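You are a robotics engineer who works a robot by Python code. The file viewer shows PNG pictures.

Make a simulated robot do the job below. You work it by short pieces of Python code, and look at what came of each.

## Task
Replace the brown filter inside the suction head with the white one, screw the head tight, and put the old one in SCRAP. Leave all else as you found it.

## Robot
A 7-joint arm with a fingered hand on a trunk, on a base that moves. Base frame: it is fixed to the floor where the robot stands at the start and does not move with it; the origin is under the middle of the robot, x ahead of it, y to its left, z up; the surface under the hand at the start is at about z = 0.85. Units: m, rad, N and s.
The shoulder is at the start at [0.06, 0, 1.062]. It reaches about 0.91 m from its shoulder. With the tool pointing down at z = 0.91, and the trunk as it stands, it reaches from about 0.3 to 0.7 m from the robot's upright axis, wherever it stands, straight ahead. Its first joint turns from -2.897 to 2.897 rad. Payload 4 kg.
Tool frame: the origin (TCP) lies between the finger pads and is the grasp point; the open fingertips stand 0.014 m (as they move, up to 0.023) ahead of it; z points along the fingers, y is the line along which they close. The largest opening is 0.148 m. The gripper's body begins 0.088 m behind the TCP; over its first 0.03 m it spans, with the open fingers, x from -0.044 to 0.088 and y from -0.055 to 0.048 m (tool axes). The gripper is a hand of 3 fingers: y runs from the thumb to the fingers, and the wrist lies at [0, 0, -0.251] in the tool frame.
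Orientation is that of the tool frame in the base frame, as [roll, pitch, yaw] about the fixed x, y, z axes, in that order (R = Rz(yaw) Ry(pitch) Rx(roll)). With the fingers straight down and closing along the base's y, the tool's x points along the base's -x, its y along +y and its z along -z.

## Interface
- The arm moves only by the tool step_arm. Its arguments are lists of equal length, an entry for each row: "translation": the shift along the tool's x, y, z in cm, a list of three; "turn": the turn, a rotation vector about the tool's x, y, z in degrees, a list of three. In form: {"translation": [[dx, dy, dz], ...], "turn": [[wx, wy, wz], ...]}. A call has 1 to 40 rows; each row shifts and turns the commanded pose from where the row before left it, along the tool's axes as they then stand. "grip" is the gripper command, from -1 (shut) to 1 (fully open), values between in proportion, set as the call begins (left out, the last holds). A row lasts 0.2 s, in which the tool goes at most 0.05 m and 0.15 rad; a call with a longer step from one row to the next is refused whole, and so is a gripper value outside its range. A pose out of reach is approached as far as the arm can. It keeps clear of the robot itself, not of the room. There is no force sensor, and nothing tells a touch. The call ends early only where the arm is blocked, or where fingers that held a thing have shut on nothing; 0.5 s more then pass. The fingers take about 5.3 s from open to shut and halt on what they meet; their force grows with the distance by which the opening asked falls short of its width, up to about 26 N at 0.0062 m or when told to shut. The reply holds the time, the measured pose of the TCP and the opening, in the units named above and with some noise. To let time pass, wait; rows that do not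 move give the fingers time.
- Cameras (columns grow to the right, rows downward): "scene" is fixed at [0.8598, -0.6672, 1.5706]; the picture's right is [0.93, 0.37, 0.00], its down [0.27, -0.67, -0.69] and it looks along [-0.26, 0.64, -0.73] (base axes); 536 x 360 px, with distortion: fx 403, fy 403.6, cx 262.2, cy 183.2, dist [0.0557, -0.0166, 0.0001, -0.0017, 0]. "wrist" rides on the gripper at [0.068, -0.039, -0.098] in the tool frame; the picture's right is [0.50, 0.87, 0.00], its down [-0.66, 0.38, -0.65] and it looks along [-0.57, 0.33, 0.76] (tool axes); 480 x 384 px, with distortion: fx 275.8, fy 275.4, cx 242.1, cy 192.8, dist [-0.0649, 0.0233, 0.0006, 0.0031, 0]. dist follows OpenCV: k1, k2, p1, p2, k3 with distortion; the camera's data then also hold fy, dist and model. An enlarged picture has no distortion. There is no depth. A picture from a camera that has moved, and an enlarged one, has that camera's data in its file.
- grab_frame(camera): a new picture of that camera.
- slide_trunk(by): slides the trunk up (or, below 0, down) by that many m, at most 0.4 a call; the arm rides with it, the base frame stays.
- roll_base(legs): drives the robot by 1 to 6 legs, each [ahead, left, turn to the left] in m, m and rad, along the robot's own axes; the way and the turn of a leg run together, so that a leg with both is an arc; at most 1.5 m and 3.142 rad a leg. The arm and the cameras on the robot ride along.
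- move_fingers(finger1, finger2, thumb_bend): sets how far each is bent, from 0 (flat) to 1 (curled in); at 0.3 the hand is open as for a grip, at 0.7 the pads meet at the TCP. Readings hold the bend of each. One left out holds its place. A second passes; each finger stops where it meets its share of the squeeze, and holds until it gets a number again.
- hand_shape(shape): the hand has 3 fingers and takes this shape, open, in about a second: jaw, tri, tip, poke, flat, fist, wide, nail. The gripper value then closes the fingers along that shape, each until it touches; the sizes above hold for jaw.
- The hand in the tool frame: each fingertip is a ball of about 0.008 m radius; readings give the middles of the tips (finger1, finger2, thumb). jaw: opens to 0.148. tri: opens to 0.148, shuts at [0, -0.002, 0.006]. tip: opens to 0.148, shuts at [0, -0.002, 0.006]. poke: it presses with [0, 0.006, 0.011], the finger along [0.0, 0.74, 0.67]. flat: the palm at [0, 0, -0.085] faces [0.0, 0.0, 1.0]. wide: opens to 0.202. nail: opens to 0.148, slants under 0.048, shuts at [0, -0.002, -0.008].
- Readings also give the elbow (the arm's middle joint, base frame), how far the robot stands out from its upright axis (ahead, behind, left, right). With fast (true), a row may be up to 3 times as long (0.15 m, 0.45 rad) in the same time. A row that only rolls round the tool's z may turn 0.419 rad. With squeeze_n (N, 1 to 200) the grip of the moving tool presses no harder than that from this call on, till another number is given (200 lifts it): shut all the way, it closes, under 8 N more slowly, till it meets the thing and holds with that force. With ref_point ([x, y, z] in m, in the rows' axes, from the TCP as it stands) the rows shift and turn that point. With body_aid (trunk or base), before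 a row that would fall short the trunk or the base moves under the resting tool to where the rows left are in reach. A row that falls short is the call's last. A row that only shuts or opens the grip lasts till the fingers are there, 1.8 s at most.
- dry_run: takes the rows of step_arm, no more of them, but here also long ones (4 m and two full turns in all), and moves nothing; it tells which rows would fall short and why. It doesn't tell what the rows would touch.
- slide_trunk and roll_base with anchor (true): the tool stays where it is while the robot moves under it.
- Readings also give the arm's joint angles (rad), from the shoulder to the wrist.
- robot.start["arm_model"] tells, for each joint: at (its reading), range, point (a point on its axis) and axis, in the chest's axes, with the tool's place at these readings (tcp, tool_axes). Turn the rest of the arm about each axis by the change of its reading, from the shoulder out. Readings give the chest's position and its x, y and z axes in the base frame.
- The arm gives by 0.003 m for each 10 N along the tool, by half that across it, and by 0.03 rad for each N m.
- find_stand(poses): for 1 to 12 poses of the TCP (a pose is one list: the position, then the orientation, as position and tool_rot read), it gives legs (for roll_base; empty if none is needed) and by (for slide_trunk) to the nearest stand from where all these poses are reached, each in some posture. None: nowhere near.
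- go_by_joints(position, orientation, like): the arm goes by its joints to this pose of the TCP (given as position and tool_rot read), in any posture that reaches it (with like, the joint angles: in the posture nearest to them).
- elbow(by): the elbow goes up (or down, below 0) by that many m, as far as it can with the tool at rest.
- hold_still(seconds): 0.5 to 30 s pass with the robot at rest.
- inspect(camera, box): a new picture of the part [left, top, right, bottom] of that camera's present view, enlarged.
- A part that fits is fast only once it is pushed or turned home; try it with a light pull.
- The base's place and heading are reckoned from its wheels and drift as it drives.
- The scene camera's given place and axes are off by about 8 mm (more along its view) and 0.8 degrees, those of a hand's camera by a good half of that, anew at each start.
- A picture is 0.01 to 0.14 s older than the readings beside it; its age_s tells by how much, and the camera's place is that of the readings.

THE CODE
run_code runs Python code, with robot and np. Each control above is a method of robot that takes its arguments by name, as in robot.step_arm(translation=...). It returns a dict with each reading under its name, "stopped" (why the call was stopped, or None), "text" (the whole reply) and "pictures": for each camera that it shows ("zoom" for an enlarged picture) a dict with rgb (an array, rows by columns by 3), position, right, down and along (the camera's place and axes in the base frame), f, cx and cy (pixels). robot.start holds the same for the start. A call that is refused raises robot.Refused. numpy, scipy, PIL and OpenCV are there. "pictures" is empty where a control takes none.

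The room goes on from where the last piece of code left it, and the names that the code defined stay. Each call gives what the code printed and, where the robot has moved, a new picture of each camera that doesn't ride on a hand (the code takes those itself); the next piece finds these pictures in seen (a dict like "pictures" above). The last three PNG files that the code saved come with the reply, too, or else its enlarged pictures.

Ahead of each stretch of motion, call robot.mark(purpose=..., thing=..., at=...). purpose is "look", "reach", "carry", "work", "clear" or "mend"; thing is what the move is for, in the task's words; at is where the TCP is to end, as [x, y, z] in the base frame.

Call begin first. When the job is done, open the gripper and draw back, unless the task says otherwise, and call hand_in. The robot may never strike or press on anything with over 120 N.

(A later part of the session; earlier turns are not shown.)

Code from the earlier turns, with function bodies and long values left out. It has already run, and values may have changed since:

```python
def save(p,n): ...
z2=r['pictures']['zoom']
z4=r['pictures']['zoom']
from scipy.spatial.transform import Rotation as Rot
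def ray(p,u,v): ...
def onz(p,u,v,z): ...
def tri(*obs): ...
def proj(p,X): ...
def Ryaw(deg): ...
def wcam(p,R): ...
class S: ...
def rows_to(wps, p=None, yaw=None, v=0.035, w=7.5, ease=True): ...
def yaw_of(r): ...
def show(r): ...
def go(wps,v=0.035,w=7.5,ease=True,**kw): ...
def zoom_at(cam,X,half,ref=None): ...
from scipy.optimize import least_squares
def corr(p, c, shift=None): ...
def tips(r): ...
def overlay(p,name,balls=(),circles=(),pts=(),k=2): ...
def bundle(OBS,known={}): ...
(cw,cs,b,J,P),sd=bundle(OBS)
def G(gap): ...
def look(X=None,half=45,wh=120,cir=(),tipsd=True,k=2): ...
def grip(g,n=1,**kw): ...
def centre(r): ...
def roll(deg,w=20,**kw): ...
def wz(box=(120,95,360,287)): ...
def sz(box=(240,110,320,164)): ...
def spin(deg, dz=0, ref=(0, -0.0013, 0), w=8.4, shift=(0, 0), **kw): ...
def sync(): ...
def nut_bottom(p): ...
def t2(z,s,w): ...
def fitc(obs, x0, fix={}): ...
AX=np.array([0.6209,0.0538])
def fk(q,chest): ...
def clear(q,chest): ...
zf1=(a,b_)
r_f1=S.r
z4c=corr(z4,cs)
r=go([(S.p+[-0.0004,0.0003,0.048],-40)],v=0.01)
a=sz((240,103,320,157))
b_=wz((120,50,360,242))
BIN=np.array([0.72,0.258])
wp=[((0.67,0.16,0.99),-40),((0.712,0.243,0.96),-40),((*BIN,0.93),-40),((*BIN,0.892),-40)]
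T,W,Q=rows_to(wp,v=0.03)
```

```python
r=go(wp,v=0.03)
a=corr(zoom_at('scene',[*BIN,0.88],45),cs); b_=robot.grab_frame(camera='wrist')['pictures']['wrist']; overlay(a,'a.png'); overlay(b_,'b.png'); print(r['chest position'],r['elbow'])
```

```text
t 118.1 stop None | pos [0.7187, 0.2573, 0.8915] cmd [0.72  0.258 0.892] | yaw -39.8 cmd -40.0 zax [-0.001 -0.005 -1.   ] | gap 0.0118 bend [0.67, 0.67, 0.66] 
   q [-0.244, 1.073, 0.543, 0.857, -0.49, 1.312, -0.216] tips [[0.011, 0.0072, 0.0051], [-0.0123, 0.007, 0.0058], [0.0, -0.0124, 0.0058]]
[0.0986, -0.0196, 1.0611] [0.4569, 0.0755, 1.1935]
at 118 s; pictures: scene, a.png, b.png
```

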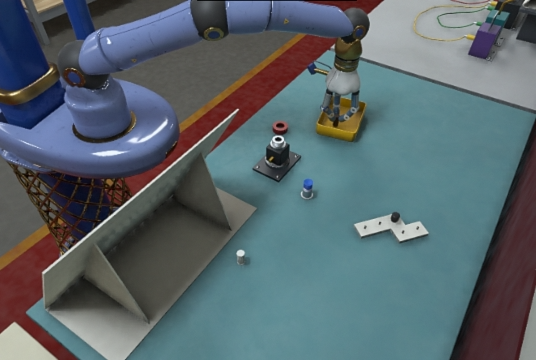

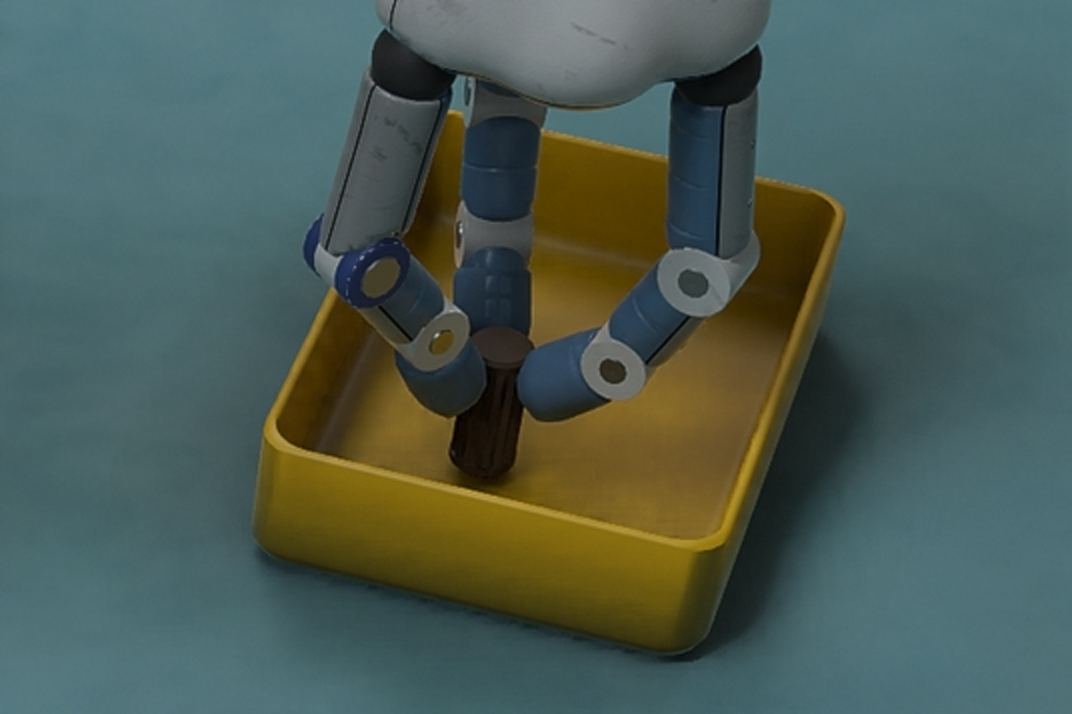

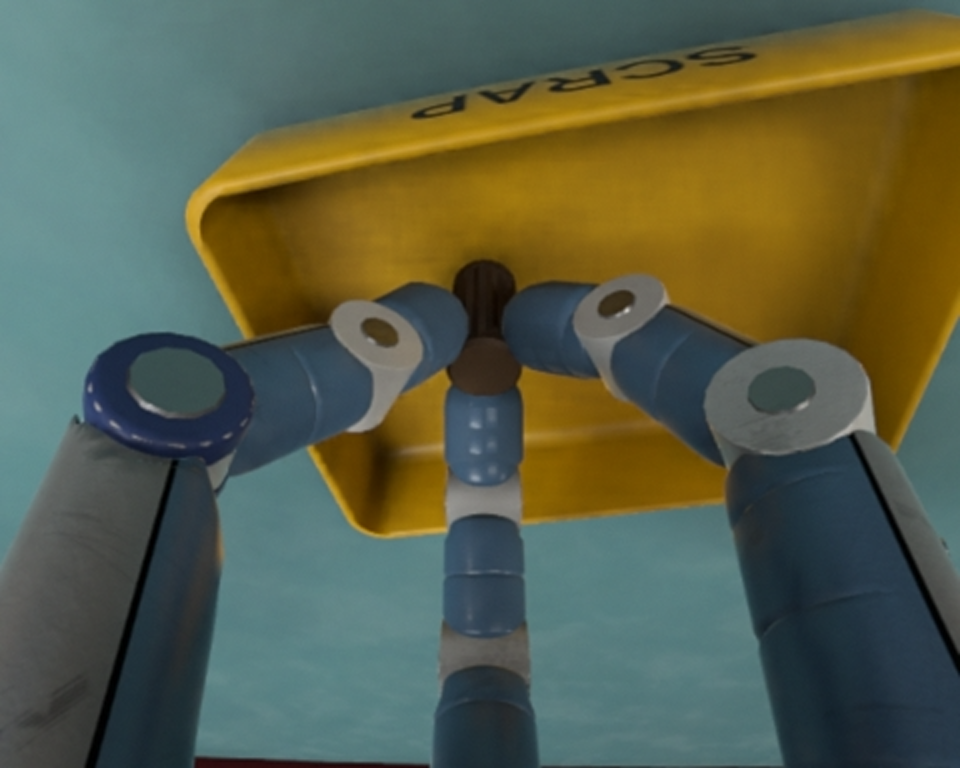

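```python
robot.mark(purpose='clear',thing='brown filter in SCRAP',at=[*BIN,0.93])
r=grip(G(0.032))
WF=onz(corr(z2,cs),254,163,0.8883); print('white top',WF, onz(corr(z2,cs),258,230,0.8545))
def ik(p,yaw,chest,j3,q0):
    def f(q):
        _,t,R=fk(q,chest); return np.r_[t-p,Rot.from_matrix(R@Ryaw(yaw).T).as_rotvec()*0.3,(q[2]-j3)*0.3]
    return least_squares(f,q0).x
for dz in (0,0.08):
    ch=np.array(r['chest position'])+[0,0,dz]
    for j3 in (0,0.2,0.35,0.6):
        q=ik(np.r_[WF[:2],0.886],-160,ch,j3,[0.5,0.7,0.3,1.4,-0.2,1.1,0.9]); print(dz,j3,q.round(2),clear(q,ch))
a=corr(zoom_at('scene',[*BIN,0.88],45),cs); overlay(a,'a.png',k=1)
```

```text
t 119.3 stop None | pos [0.7186, 0.2574, 0.8919] cmd [0.72  0.258 0.892] | yaw -39.8 cmd -40.0 zax [ 0.001 -0.004 -1.   ] | gap 0.0315 bend [0.62, 0.62, 0.61] 
   q [-0.243, 1.073, 0.543, 0.859, -0.49, 1.312, -0.216] tips [[0.0197, 0.0118, 0.0057], [-0.0206, 0.013, 0.0061], [0.0003, -0.023, 0.0057]]
white top [ 0.6539 -0.2531  0.8883] [ 0.654  -0.2535  0.8545]
0 0 [ 0.44  0.75  0.    1.4  -0.    0.99  0.78] 0.067
0 0.2 [ 0.57  0.76  0.2   1.4  -0.16  1.    0.89] 0.066
0 0.35 [ 0.66  0.78  0.35  1.4  -0.29  1.02  0.97] 0.065
0 0.6 [ 0.81  0.83  0.6   1.4  -0.5   1.06  1.1 ] 0.062
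0.08 0 [ 0.44  0.88  0.    1.42 -0.    0.83  0.78] 0.077
0.08 0.2 [ 0.57  0.89  0.2   1.42 -0.21  0.85  0.92] 0.076
0.08 0.35 [ 0.66  0.91  0.35  1.42 -0.36  0.87  1.02] 0.075
0.08 0.6 [ 0.81  0.98  0.6   1.42 -0.62  0.93  1.18] 0.071
at 119 s; pictures: scene, a.png
```

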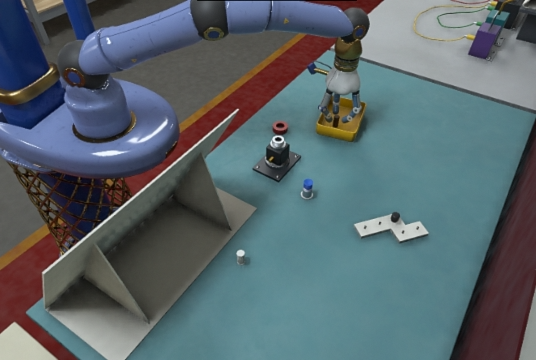

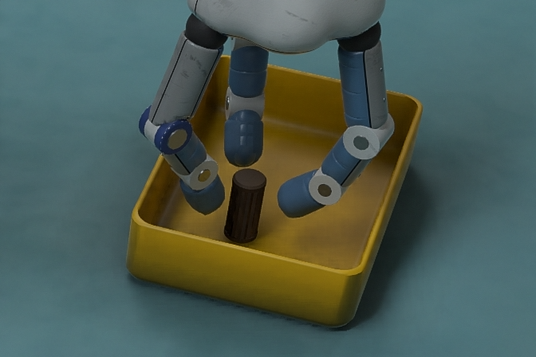

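```python
wp=[((0.718,0.255,0.94),-40),((0.712,0.21,0.985),-52),((0.695,-0.02,1.0),-105),((0.675,-0.19,0.99),-145),((0.656,-0.247,0.96),-160),((0.654,-0.2532,0.925),-160)]
T,W,Q=rows_to(wp,v=0.036,w=8)
ch=np.array(S.r['chest position']); q=np.array(S.r['joint angles']); cl=[]
for x in Q:
    q=ik(x[:3],x[3],ch,0.55,q); cl.append(clear(q,ch))
print(cl); d=robot.dry_run(translation=T,turn=W); print(d['text'])
assert min(cl)>0.075 and 'every row' in d['text']
robot.mark(purpose='reach',thing='white filter',at=[0.654,-0.2532,0.886])
r=go(wp,v=0.036,w=8,grip=G(0.04)); print('clear',clear(r['joint angles'],r['chest position']))
a=corr(zoom_at('scene',[*WF[:2],0.89],45),cs); b_=wz((120,50,360,242)); overlay(a,'a.png'); overlay(b_,'b.png')
```

```text
[0.23, 0.232, 0.237, 0.24, 0.241, 0.237, 0.23, 0.219, 0.206, 0.191, 0.165, 0.144, 0.125, 0.113, 0.11, 0.112, 0.114, 0.106, 0.098, 0.095, 0.092]
every row is in reach
fingertips at the last pose, as now bent (base frame): [[0.678, -0.258, 0.92], [0.639, -0.272, 0.92], [0.647, -0.232, 0.92]]
t 123.7 stop None | pos [0.6545, -0.2539, 0.9259] cmd [ 0.654  -0.2532  0.925 ] | yaw -159.9 cmd -160.0 zax [ 0.001 -0.003 -1.   ] | gap 0.0404 bend [0.59, 0.59, 0.59] 
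   q [0.541, 0.705, 0.157, 1.361, -0.119, 1.08, 0.855] tips [[0.0249, 0.014, 0.0057], [-0.0233, 0.0139, 0.0055], [-0.0002, -0.0281, 0.0062]]
clear 0.094
at 124 s; pictures: scene, a.png, b.png
```

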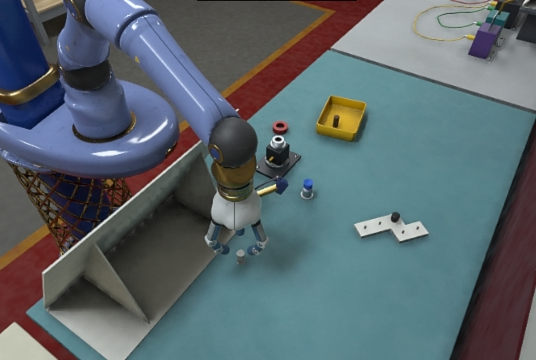

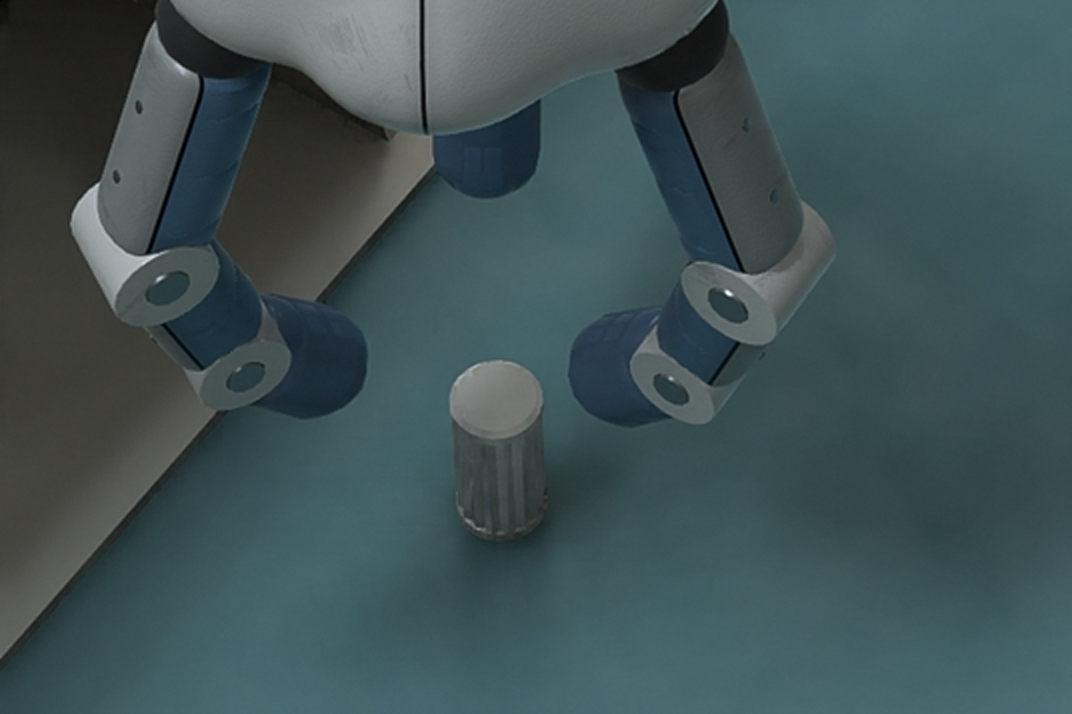

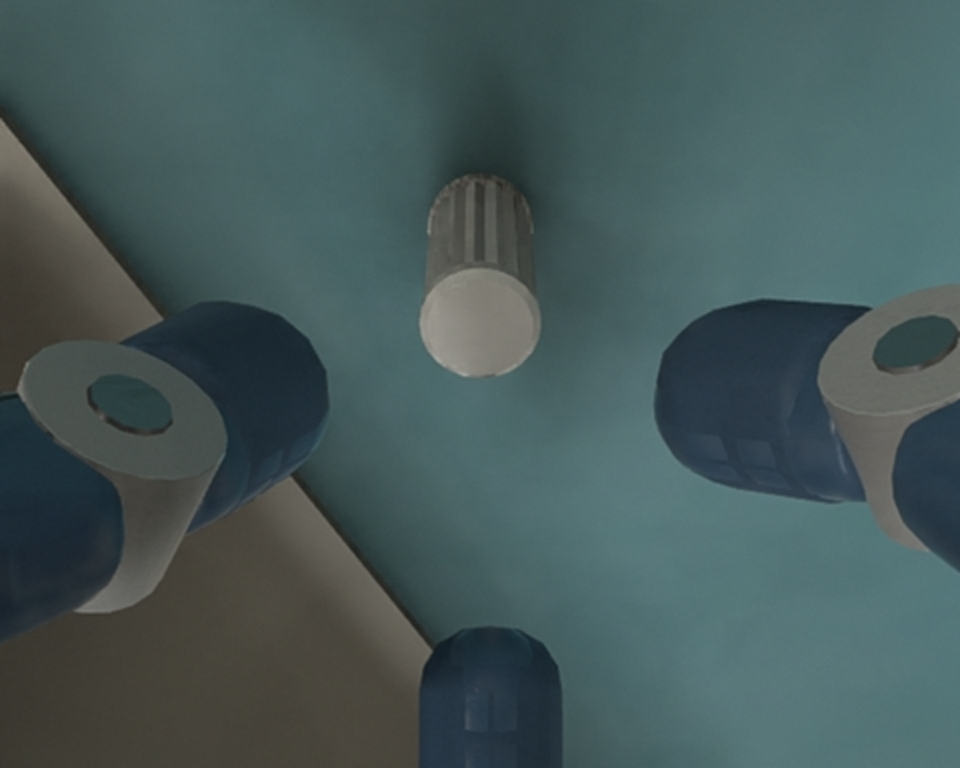

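```python
ft=fitc([(a,[(449,400),(544,398),(497,360),(496,439)]),(b_,[(419,323),(541,324),(480,268),(480,377)])],[*WF,0.008]); print(ft)
fw=fitc([(b_,[(419,323),(541,324),(480,268),(480,377)])],[*WF,0.008],{2:0.8878}); print(fw)
print(fitc([(a,[(456,503),(549,500),(503,541)]),(b_,[(427,224),(535,224),(481,173)])],[*WF[:2],0.855,0.008]))
tgt=(ft[0][:2]+fw[0][:2])/2
off=(np.array(S.r['position'])-S.p)*0.5
r=go([((*(tgt-off[:2]),0.905),-160),((*(tgt-off[:2]),0.8860-off[2]),-160)],v=0.012,grip=G(0.032)); print('clear',clear(r['joint angles'],r['chest position']))
a=corr(zoom_at('scene',[*WF[:2],0.89],45),cs); b_=wz(); overlay(a,'a.png'); overlay(b_,'b.png')
```

```text
(array([ 0.6534, -0.251 ,  0.884 ,  0.0082]), 0.00052)
(array([ 0.6552, -0.2494,  0.8878,  0.008 ]), 6e-05)
(array([ 0.6534, -0.2511,  0.8524,  0.0085]), 0.00071)
t 125.2 stop None | pos [0.6561, -0.2519, 0.8865] cmd [ 0.6541 -0.2498  0.8856] | yaw -159.8 cmd -160.0 zax [ 0.001 -0.003 -1.   ] | gap 0.0309 bend [0.61, 0.62, 0.62] 
   q [0.529, 0.754, 0.145, 1.401, -0.124, 0.991, 0.864] tips [[0.0201, 0.0124, 0.0064], [-0.0202, 0.0121, 0.0055], [0.0007, -0.0238, 0.0067]]
clear 0.066
at 125 s; pictures: scene, a.png, b.png
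```

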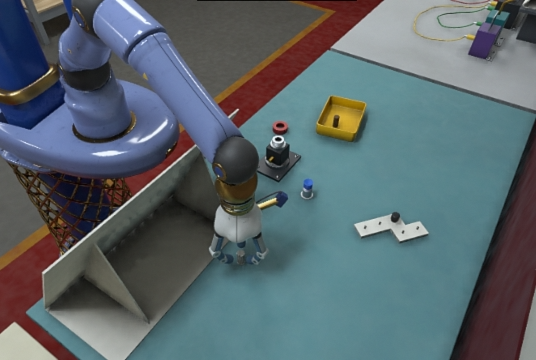

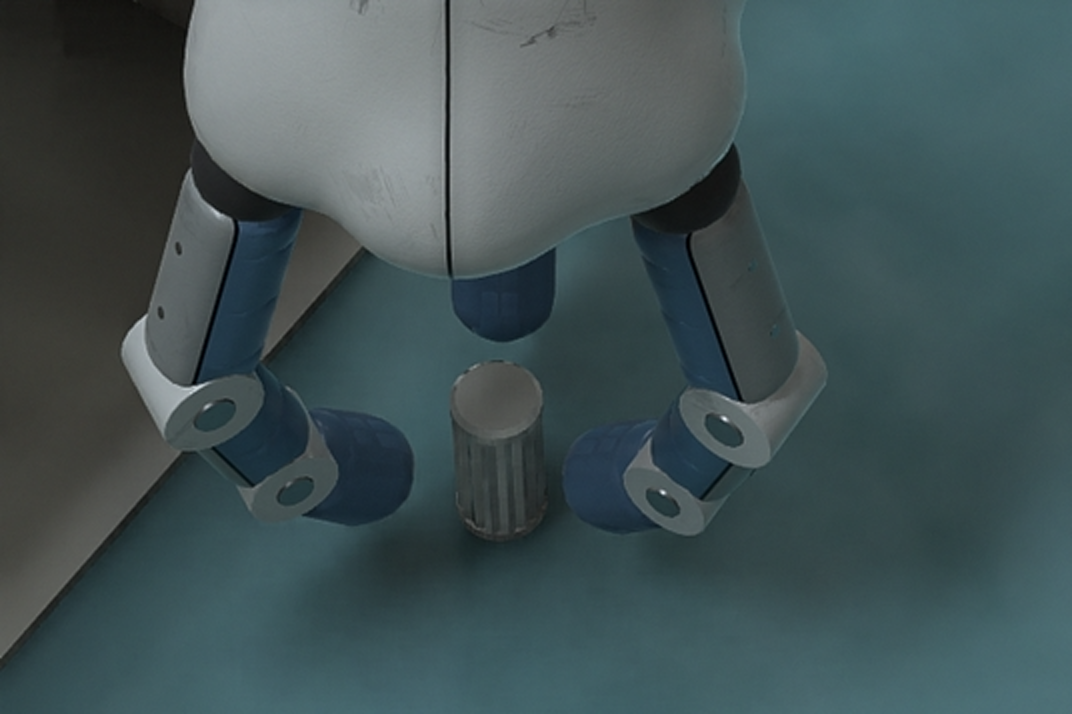

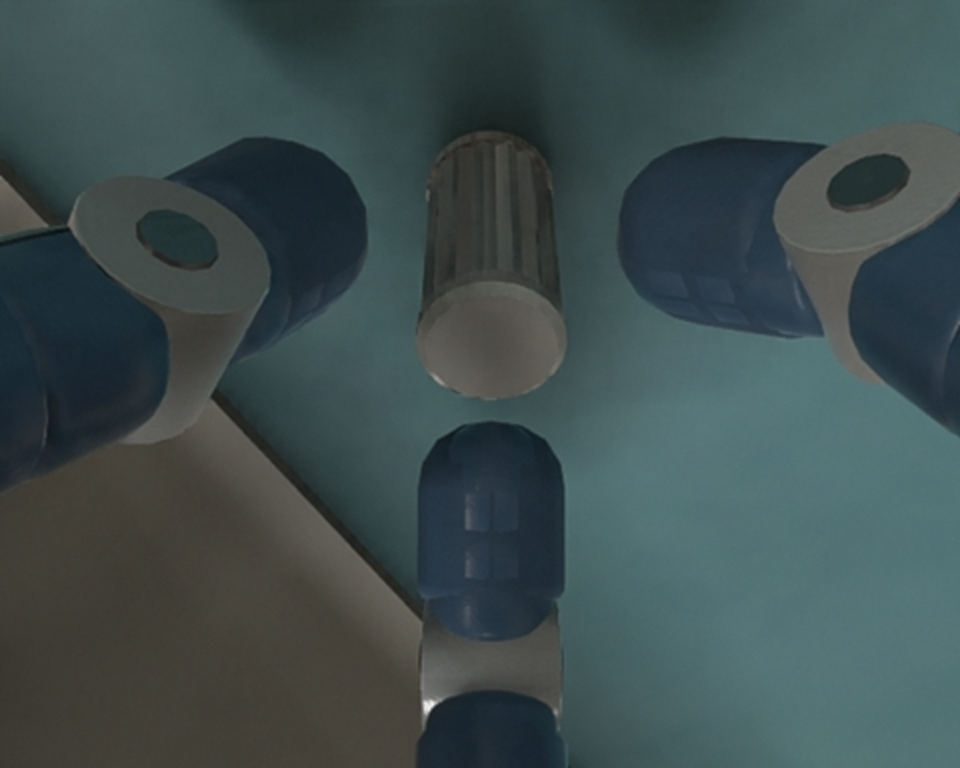

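```python
def rel(X,r): return np.array(X[:3])-np.array(r['position'])
ft=fitc([(a,[(449,400),(544,398),(497,360),(496,439)]),(b_,[(417,340),(567,340),(492,281),(492,399)])],[*WF,0.008]); print(ft,rel(ft[0],S.r))
fb=fitc([(a,[(456,503),(549,500),(503,541)]),(b_,[(427,190),(553,190),(490,130)])],[*WF[:2],0.855,0.008]); print(fb,rel(fb[0],S.r))
f1=fitc([(zf1[0],[(476,331),(560,331),(518,303),(518,357)]),(zf1[1],[(419,356),(566,356),(493,299),(493,412)])],[*AX,0.95,0.008]); print(f1,rel(f1[0],r_f1))
overlay(corr(zoom_at('scene',[*WF[:2],0.88],24),cs),'a.png'); overlay(wz((195,120,285,204)),'b.png')
```

```text
(array([ 0.6533, -0.2517,  0.8852,  0.0082]), 0.00013) [-0.0028  0.0002 -0.0013]
(array([ 0.6533, -0.2514,  0.8528,  0.0083]), 0.00024) [-0.0028  0.0005 -0.0337]
(array([0.6215, 0.0541, 0.9498, 0.0078]), 0.00018) [0.0009 0.0016 0.0022]
at 125 s; pictures: a.png, b.png
```

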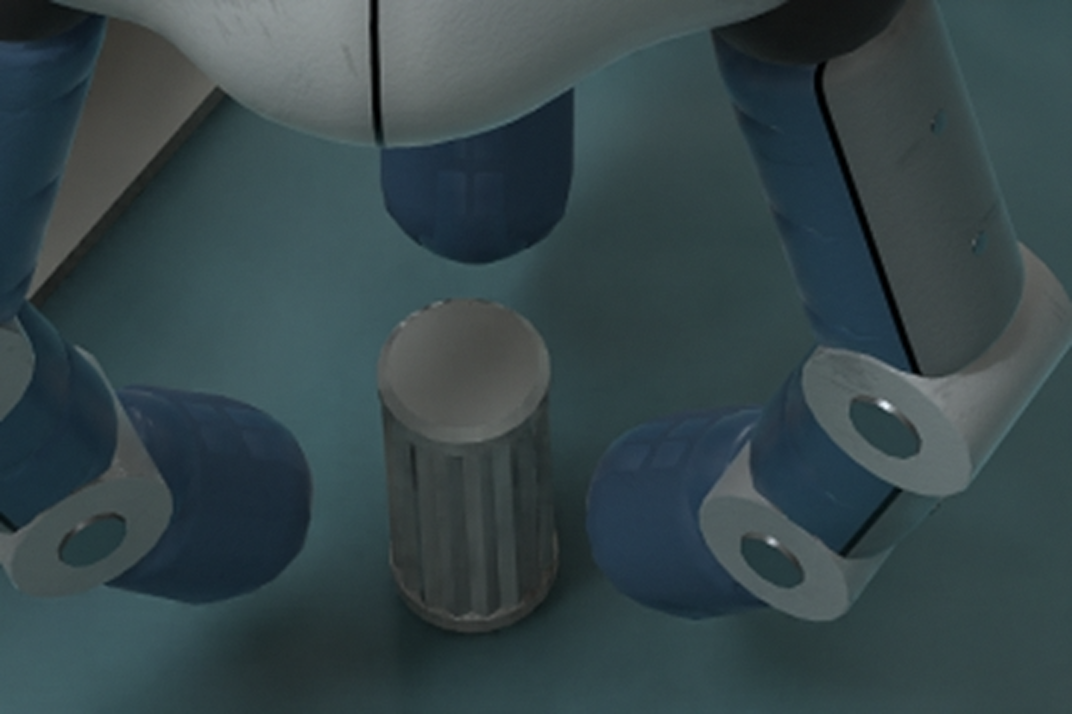

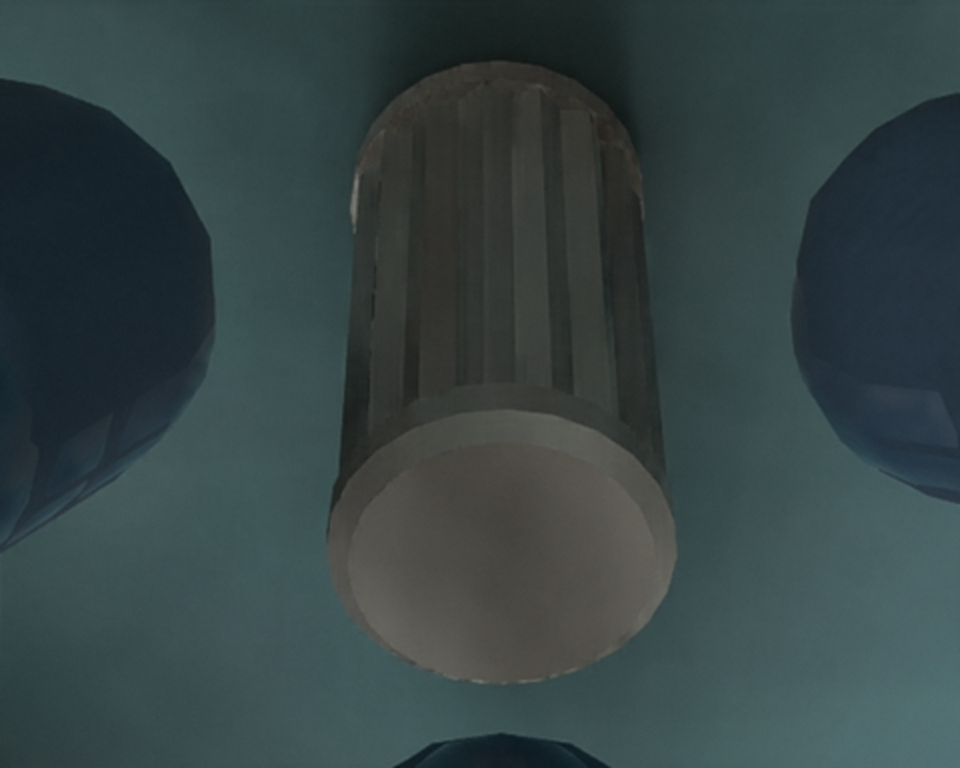

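```python
r=go([(S.p+[0,0,-0.0015],-160)],ease=False,grip=G(0.024),squeeze_n=10)
r=grip(-1); centre(r)
a=corr(zoom_at('scene',[*WF[:2],0.89],45),cs); b_=wz(); overlay(a,'a.png'); overlay(b_,'b.png')
```

```text
t 125.9 stop None | pos [0.6551, -0.2511, 0.8839] cmd [ 0.6541 -0.2498  0.8841] | yaw -159.8 cmd -160.0 zax [ 0.001 -0.003 -1.   ] | gap 0.0287 bend [0.64, 0.64, 0.63] 
   q [0.529, 0.756, 0.145, 1.403, -0.124, 0.986, 0.866] tips [[0.0184, 0.01, 0.0051], [-0.018, 0.0097, 0.0049], [0.0002, -0.0208, 0.0056]]
t 127.2 stop None | pos [0.6551, -0.2511, 0.8839] cmd [ 0.6541 -0.2498  0.8841] | yaw -159.8 cmd -160.0 zax [ 0.001 -0.003 -1.   ] | gap 0.0118 bend [0.67, 0.67, 0.67] 
   q [0.529, 0.756, 0.145, 1.403, -0.124, 0.986, 0.866] tips [[0.012, 0.0071, 0.0058], [-0.012, 0.0063, 0.0052], [0.0008, -0.0132, 0.0069]]
   grip centre tool [0.0002 0.0004] base [ 0.6554 -0.2514  0.8779] dia 0.0112
at 127 s; pictures: scene, a.png, b.png
```

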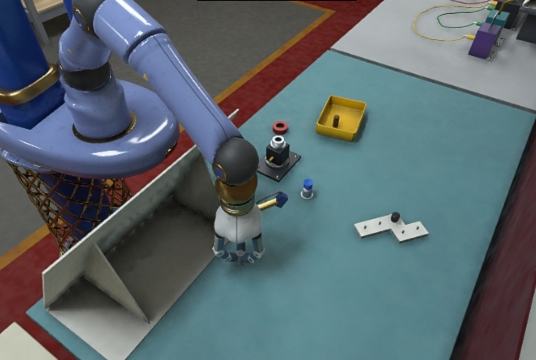

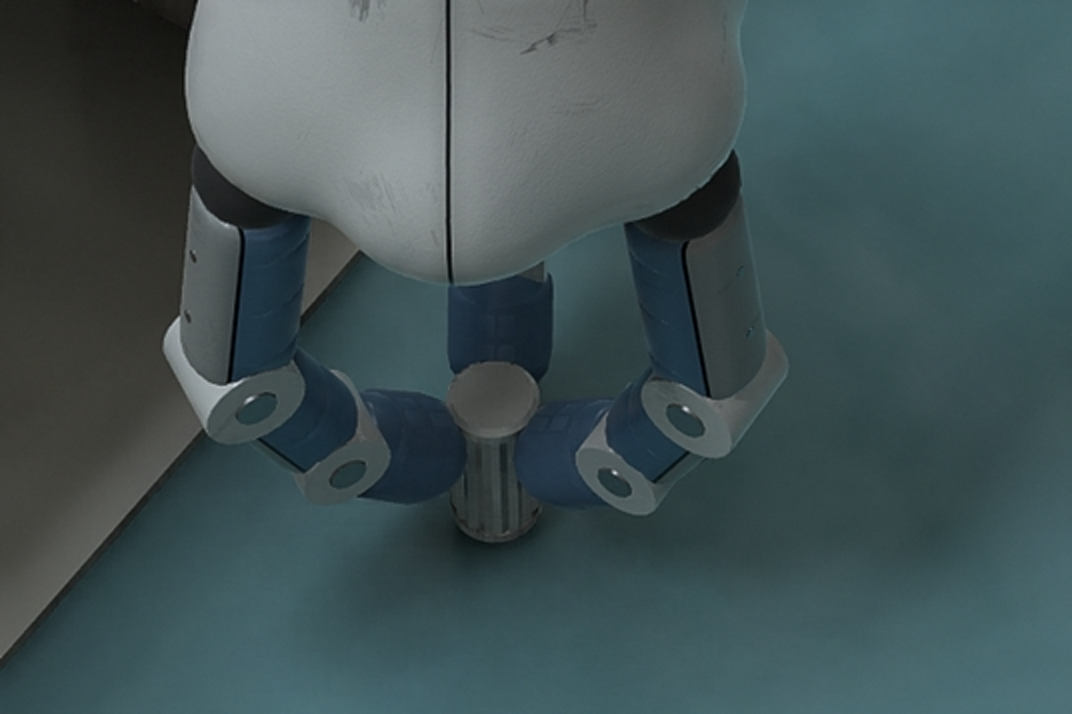

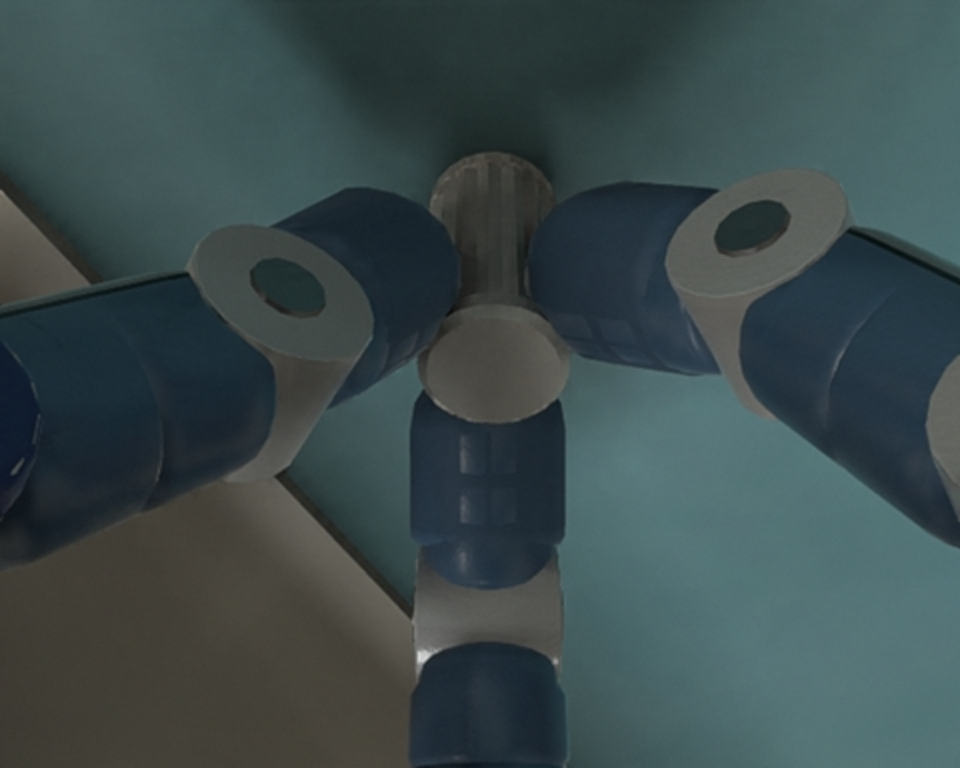

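```python
robot.mark(purpose='carry',thing='white filter into the suction head',at=[*AX,0.948])
wp=[((0.656,-0.249,0.925),-160),((0.675,-0.215,0.975),-160),((0.698,-0.12,1.005),-160),((0.677,-0.02,1.005),-160),((0.628,0.046,0.995),-160),((*AX,0.985),-160),((*AX,0.973),-160)]
r=go(wp,v=0.028); centre(r)
SB=(254,120,304,153); WB=(185,95,305,191)
a=sz(SB); b_=wz(WB); overlay(a,'a.png'); overlay(b_,'b.png')
```

```text
t 131.1 stop None | pos [0.6209, 0.0534, 0.9721] cmd [0.6209 0.0538 0.973 ] | yaw -159.9 cmd -160.0 zax [-0.002  0.002 -1.   ] | gap 0.0118 bend [0.67, 0.67, 0.67] 
   q [0.028, 0.424, 0.234, 1.684, -0.11, 1.045, 1.461] tips [[0.012, 0.0071, 0.0058], [-0.012, 0.0063, 0.0052], [-0.0002, -0.0135, 0.0047]]
   grip centre tool [0.0002 0.0002] base [0.6212 0.0533 0.9669] dia 0.0113
at 131 s; pictures: scene, a.png, b.png
```

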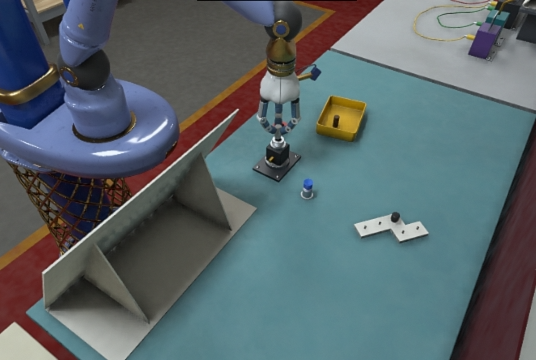

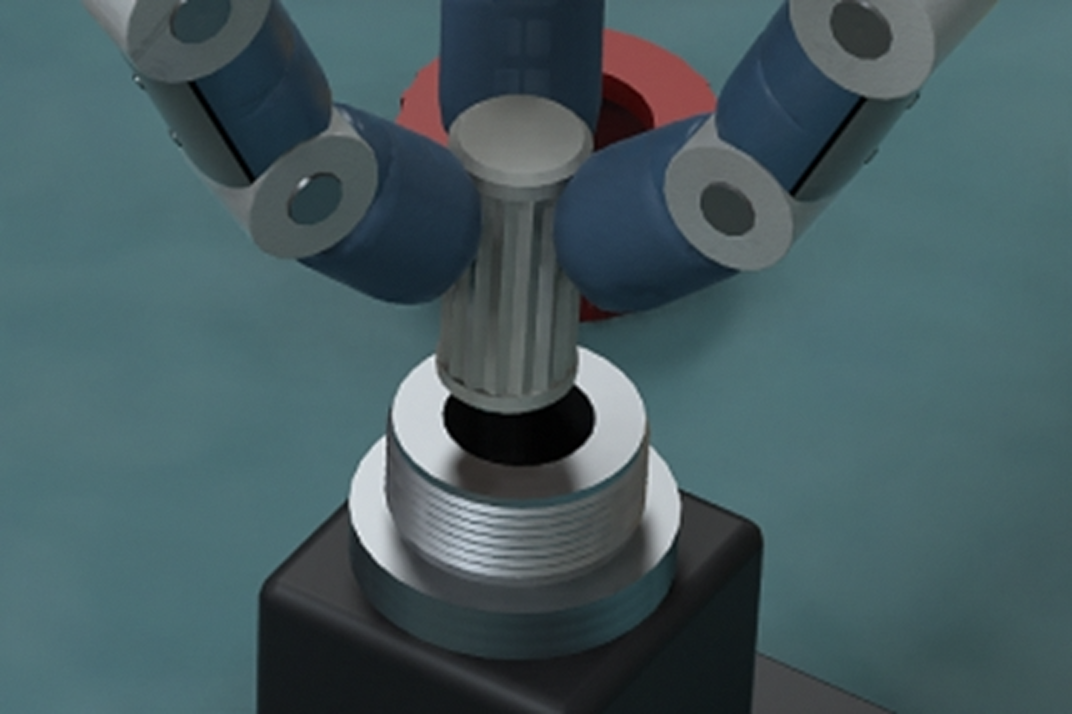

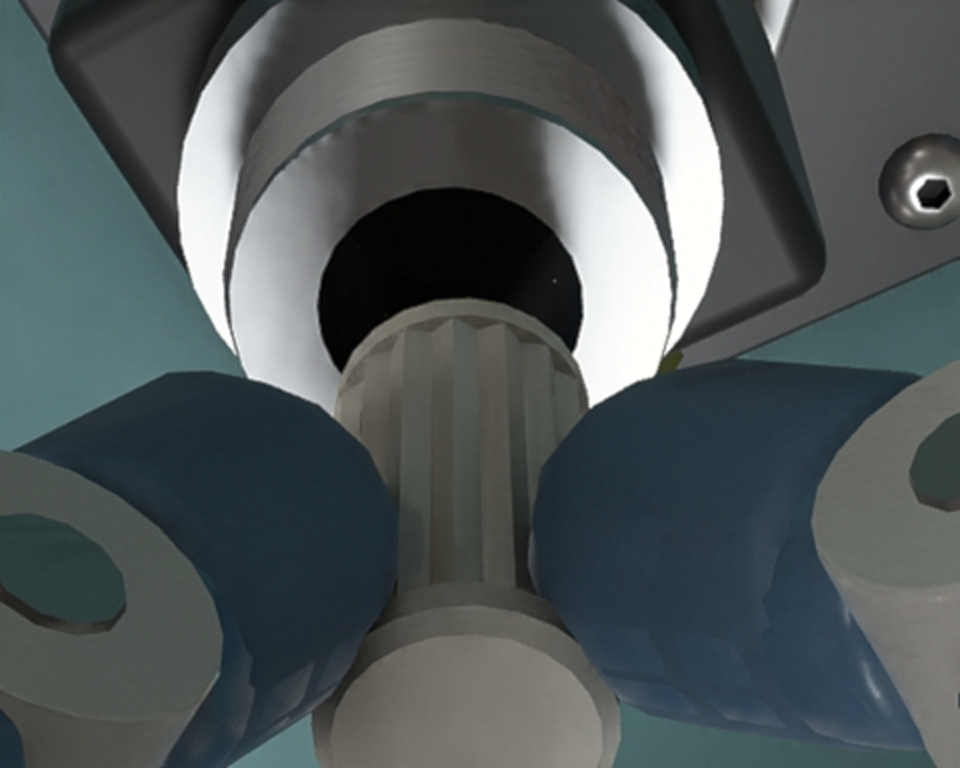

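```python
bo=fitc([(a,[(443,417),(595,418),(519,465),(465,450),(573,451)]),(b_,[(318,308),(583,305),(450,187),(355,222),(545,220)])],[*AX,0.936,0.0087]); print('bore',bo)
fb=fitc([(a,[(435,364),(579,368),(506,414),(457,400),(556,402)]),(b_,[(335,410),(589,406),(462,298),(372,331),(552,331)])],[*AX,0.943,0.008]); print('foot',fb)
ft=fitc([(a,[(447,140),(593,141),(520,95),(520,187)]),(b_,[(313,745),(621,742),(466,607),(360,643),(572,641)])],[*AX,0.975,0.008]); print('top',ft)
print(bo[0]-fb[0])
```

```text
bore (array([0.6215, 0.0544, 0.9363, 0.009 ]), 0.00104)
foot (array([0.6206, 0.0519, 0.9449, 0.0084]), 0.00084)
top (array([0.6211, 0.0521, 0.9772, 0.0083]), 0.001)
[ 0.001   0.0024 -0.0086  0.0006]
at 131 s; pictures: none, as the robot has not moved
```

```python
def reg(p,pts,z,rad=0.009):
    c=fitc([(p,pts)],[*AX,z,rad],{2:z}); q=dict(p); q['position']=p['position']+np.r_[AX-c[0][:2],0]; print('  reg',c); return q
A=reg(a,[(443,417),(595,418),(519,465),(465,450),(573,451)],0.936); Bq=reg(b_,[(318,308),(583,305),(450,187),(355,222),(545,220)],0.936)
fb=fitc([(A,[(435,364),(579,368),(506,414),(457,400),(556,402)]),(Bq,[(335,410),(589,406),(462,298),(372,331),(552,331)])],[*AX,0.943,0.008]); print('foot',fb,fb[0][:2]-AX)
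ft=fitc([(A,[(447,140),(593,141),(520,95),(520,187)]),(Bq,[(313,745),(621,742),(466,607),(360,643),(572,641)])],[*AX,0.975,0.008]); print('top',ft,ft[0][:2]-AX)
```

```text
reg (array([0.6207, 0.0544, 0.936 , 0.0087]), 5e-05)
  reg (array([0.6226, 0.0547, 0.936 , 0.0087]), 8e-05)
foot (array([0.62  , 0.0514, 0.9447, 0.0081]), 0.0002) [-0.0009 -0.0024]
top (array([0.6204, 0.0515, 0.9773, 0.0081]), 0.00012) [-0.0005 -0.0023]
at 131 s; pictures: none, as the robot has not moved
```

```python
r=go([(S.p+[0.0008,0.0021,-0.005],-160)],v=0.003,ease=False)
a=sz(SB); b_=wz(WB); overlay(a,'a.png'); overlay(b_,'b.png')
```

```text
t 131.9 stop None | pos [0.6202, 0.0552, 0.969] cmd [0.6217 0.0559 0.968 ] | yaw -159.9 cmd -160.0 zax [-0.002  0.002 -1.   ] | gap 0.0118 bend [0.67, 0.67, 0.67] 
   q [0.023, 0.433, 0.234, 1.686, -0.112, 1.035, 1.466] tips [[0.012, 0.0071, 0.0058], [-0.012, 0.0063, 0.0052], [-0.0002, -0.0135, 0.0047]]
at 132 s; pictures: scene, a.png, b.png
```

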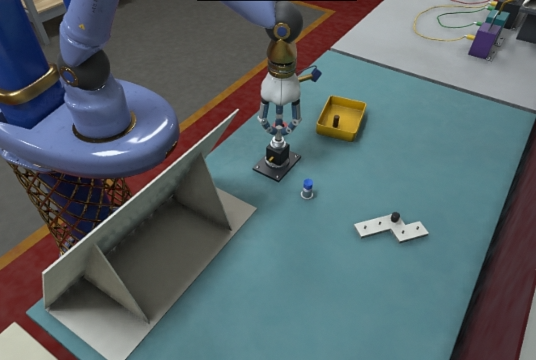

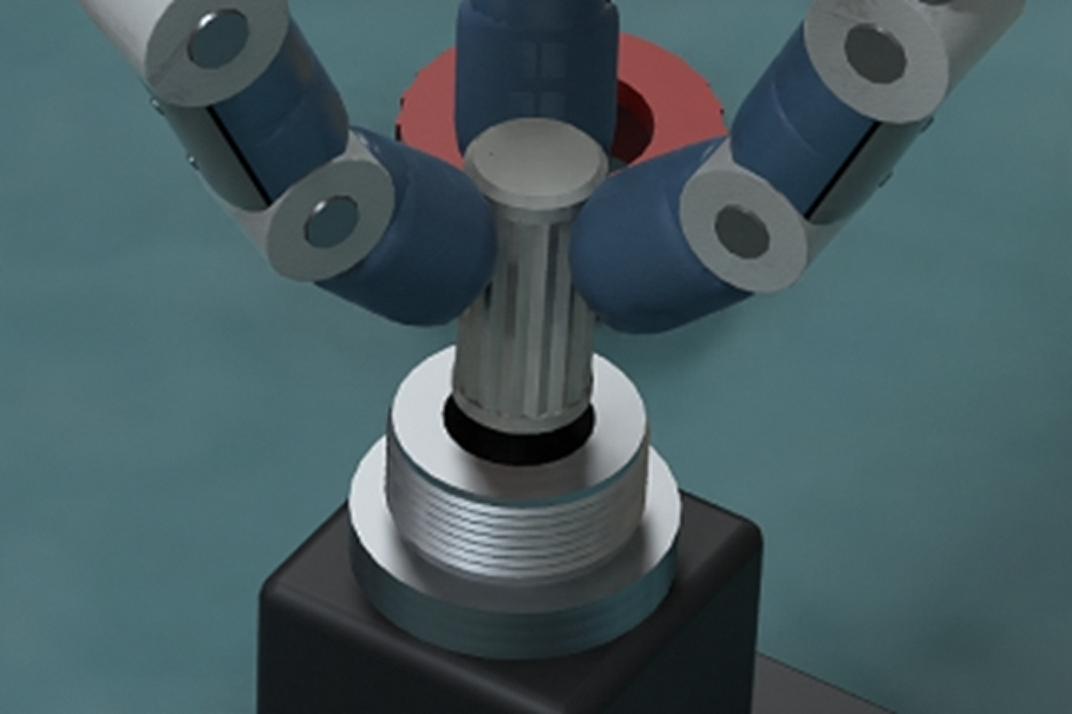

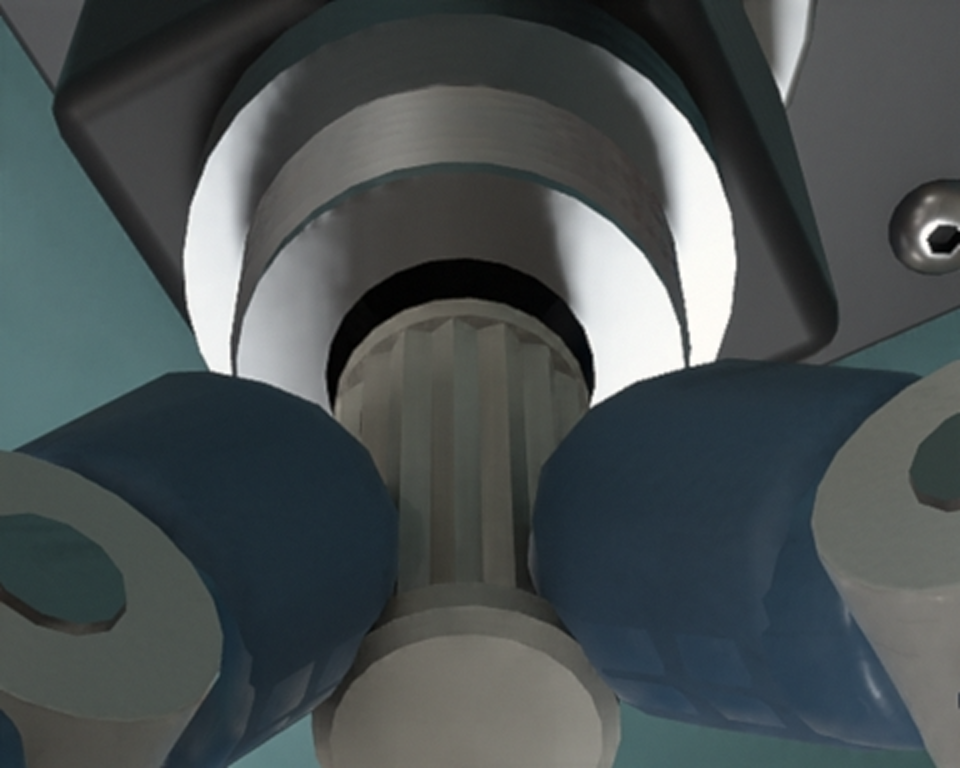

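```python
r=go([(S.p+[-0.0002,-0.0002,-0.011],-160)],v=0.003,ease=False)
a=sz(SB); b_=wz(WB); overlay(a,'a.png'); overlay(b_,'b.png')
```

```text
t 133.0 stop None | pos [0.6215, 0.0553, 0.958] cmd [0.6215 0.0557 0.957 ] | yaw -159.9 cmd -160.0 zax [-0.002  0.002 -1.   ] | gap 0.0119 bend [0.67, 0.67, 0.67] 
   q [0.019, 0.449, 0.23, 1.7, -0.115, 1.007, 1.471] tips [[0.0119, 0.0071, 0.0058], [-0.0126, 0.0068, 0.0042], [-0.0002, -0.0135, 0.0047]]
at 133 s; pictures: scene, a.png, b.png
```

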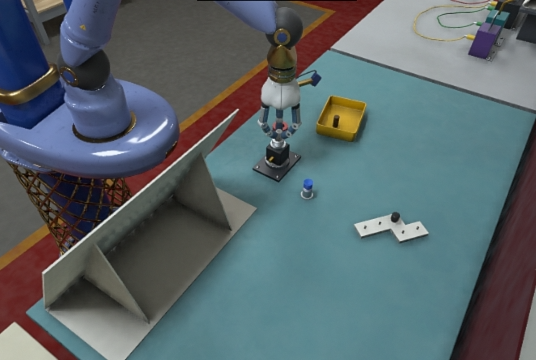

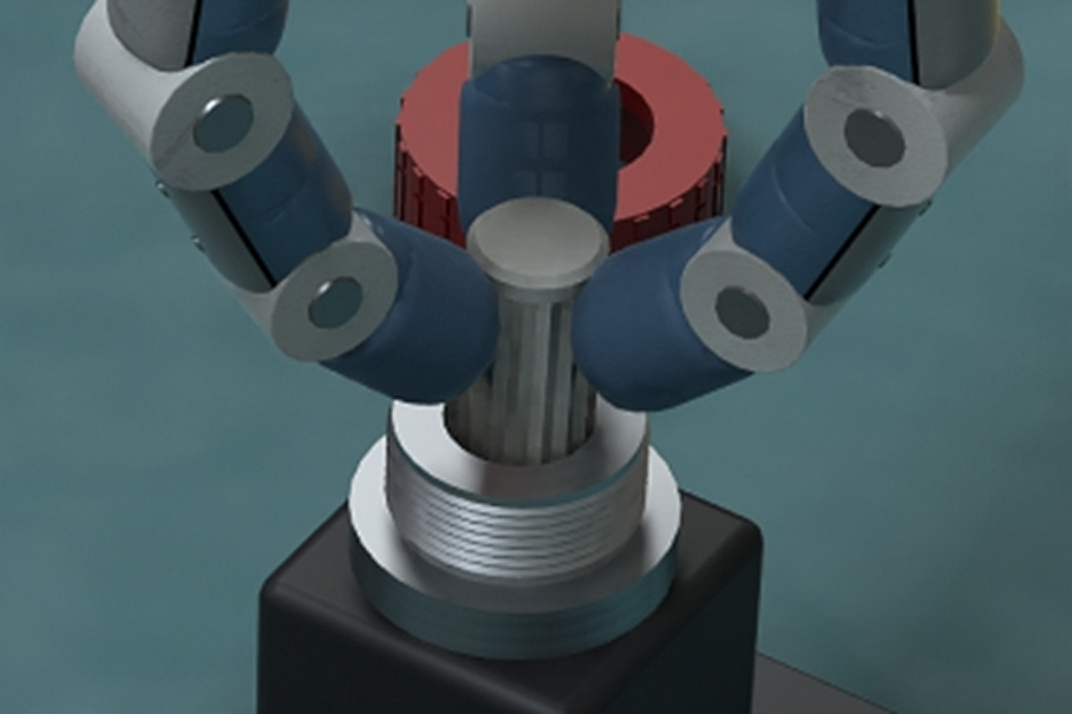

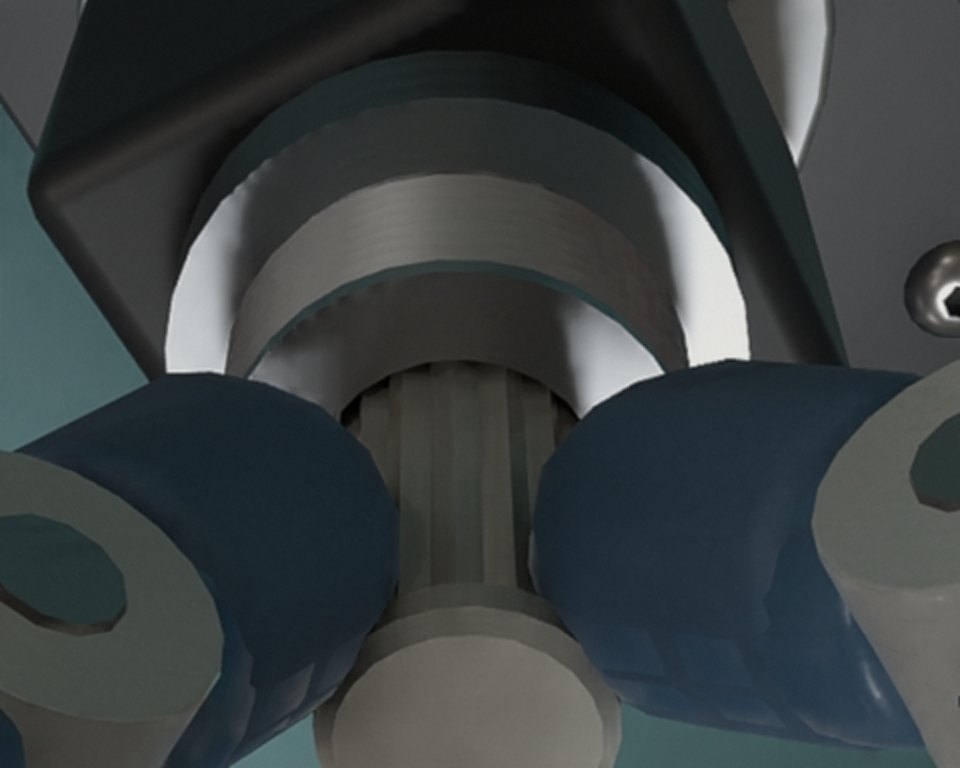

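```python
r=go([(S.p+[-0.0006,-0.0004,-0.0112],-160)],v=0.003,ease=False)
zi=(sz(SB),wz(WB)); overlay(zi[0],'c.png',k=1)
robot.mark(purpose='clear',thing='white filter',at=[*AX,0.98])
r=grip(G(0.042))
a=sz(SB); b_=wz(); overlay(a,'a.png'); overlay(b_,'b.png')
```

```text
t 134.0 stop None | pos [0.6206, 0.0536, 0.9469] cmd [0.6209 0.0553 0.9458] | yaw -159.9 cmd -160.0 zax [ 0.     0.003 -1.   ] | gap 0.0119 bend [0.67, 0.67, 0.67] 
   q [0.017, 0.461, 0.225, 1.717, -0.119, 0.977, 1.471] tips [[0.0114, 0.0062, 0.0058], [-0.0126, 0.0068, 0.0042], [-0.0002, -0.0135, 0.0047]]
t 135.6 stop None | pos [0.6211, 0.0534, 0.9452] cmd [0.6209 0.0553 0.9458] | yaw -159.9 cmd -160.0 zax [-0.002  0.002 -1.   ] | gap 0.0423 bend [0.59, 0.59, 0.59] 
   q [0.017, 0.461, 0.225, 1.717, -0.119, 0.976, 1.471] tips [[0.0258, 0.0142, 0.0058], [-0.0242, 0.0143, 0.0054], [0.0, -0.0294, 0.0058]]
at 136 s; pictures: scene, c.png, a.png, b.png
```

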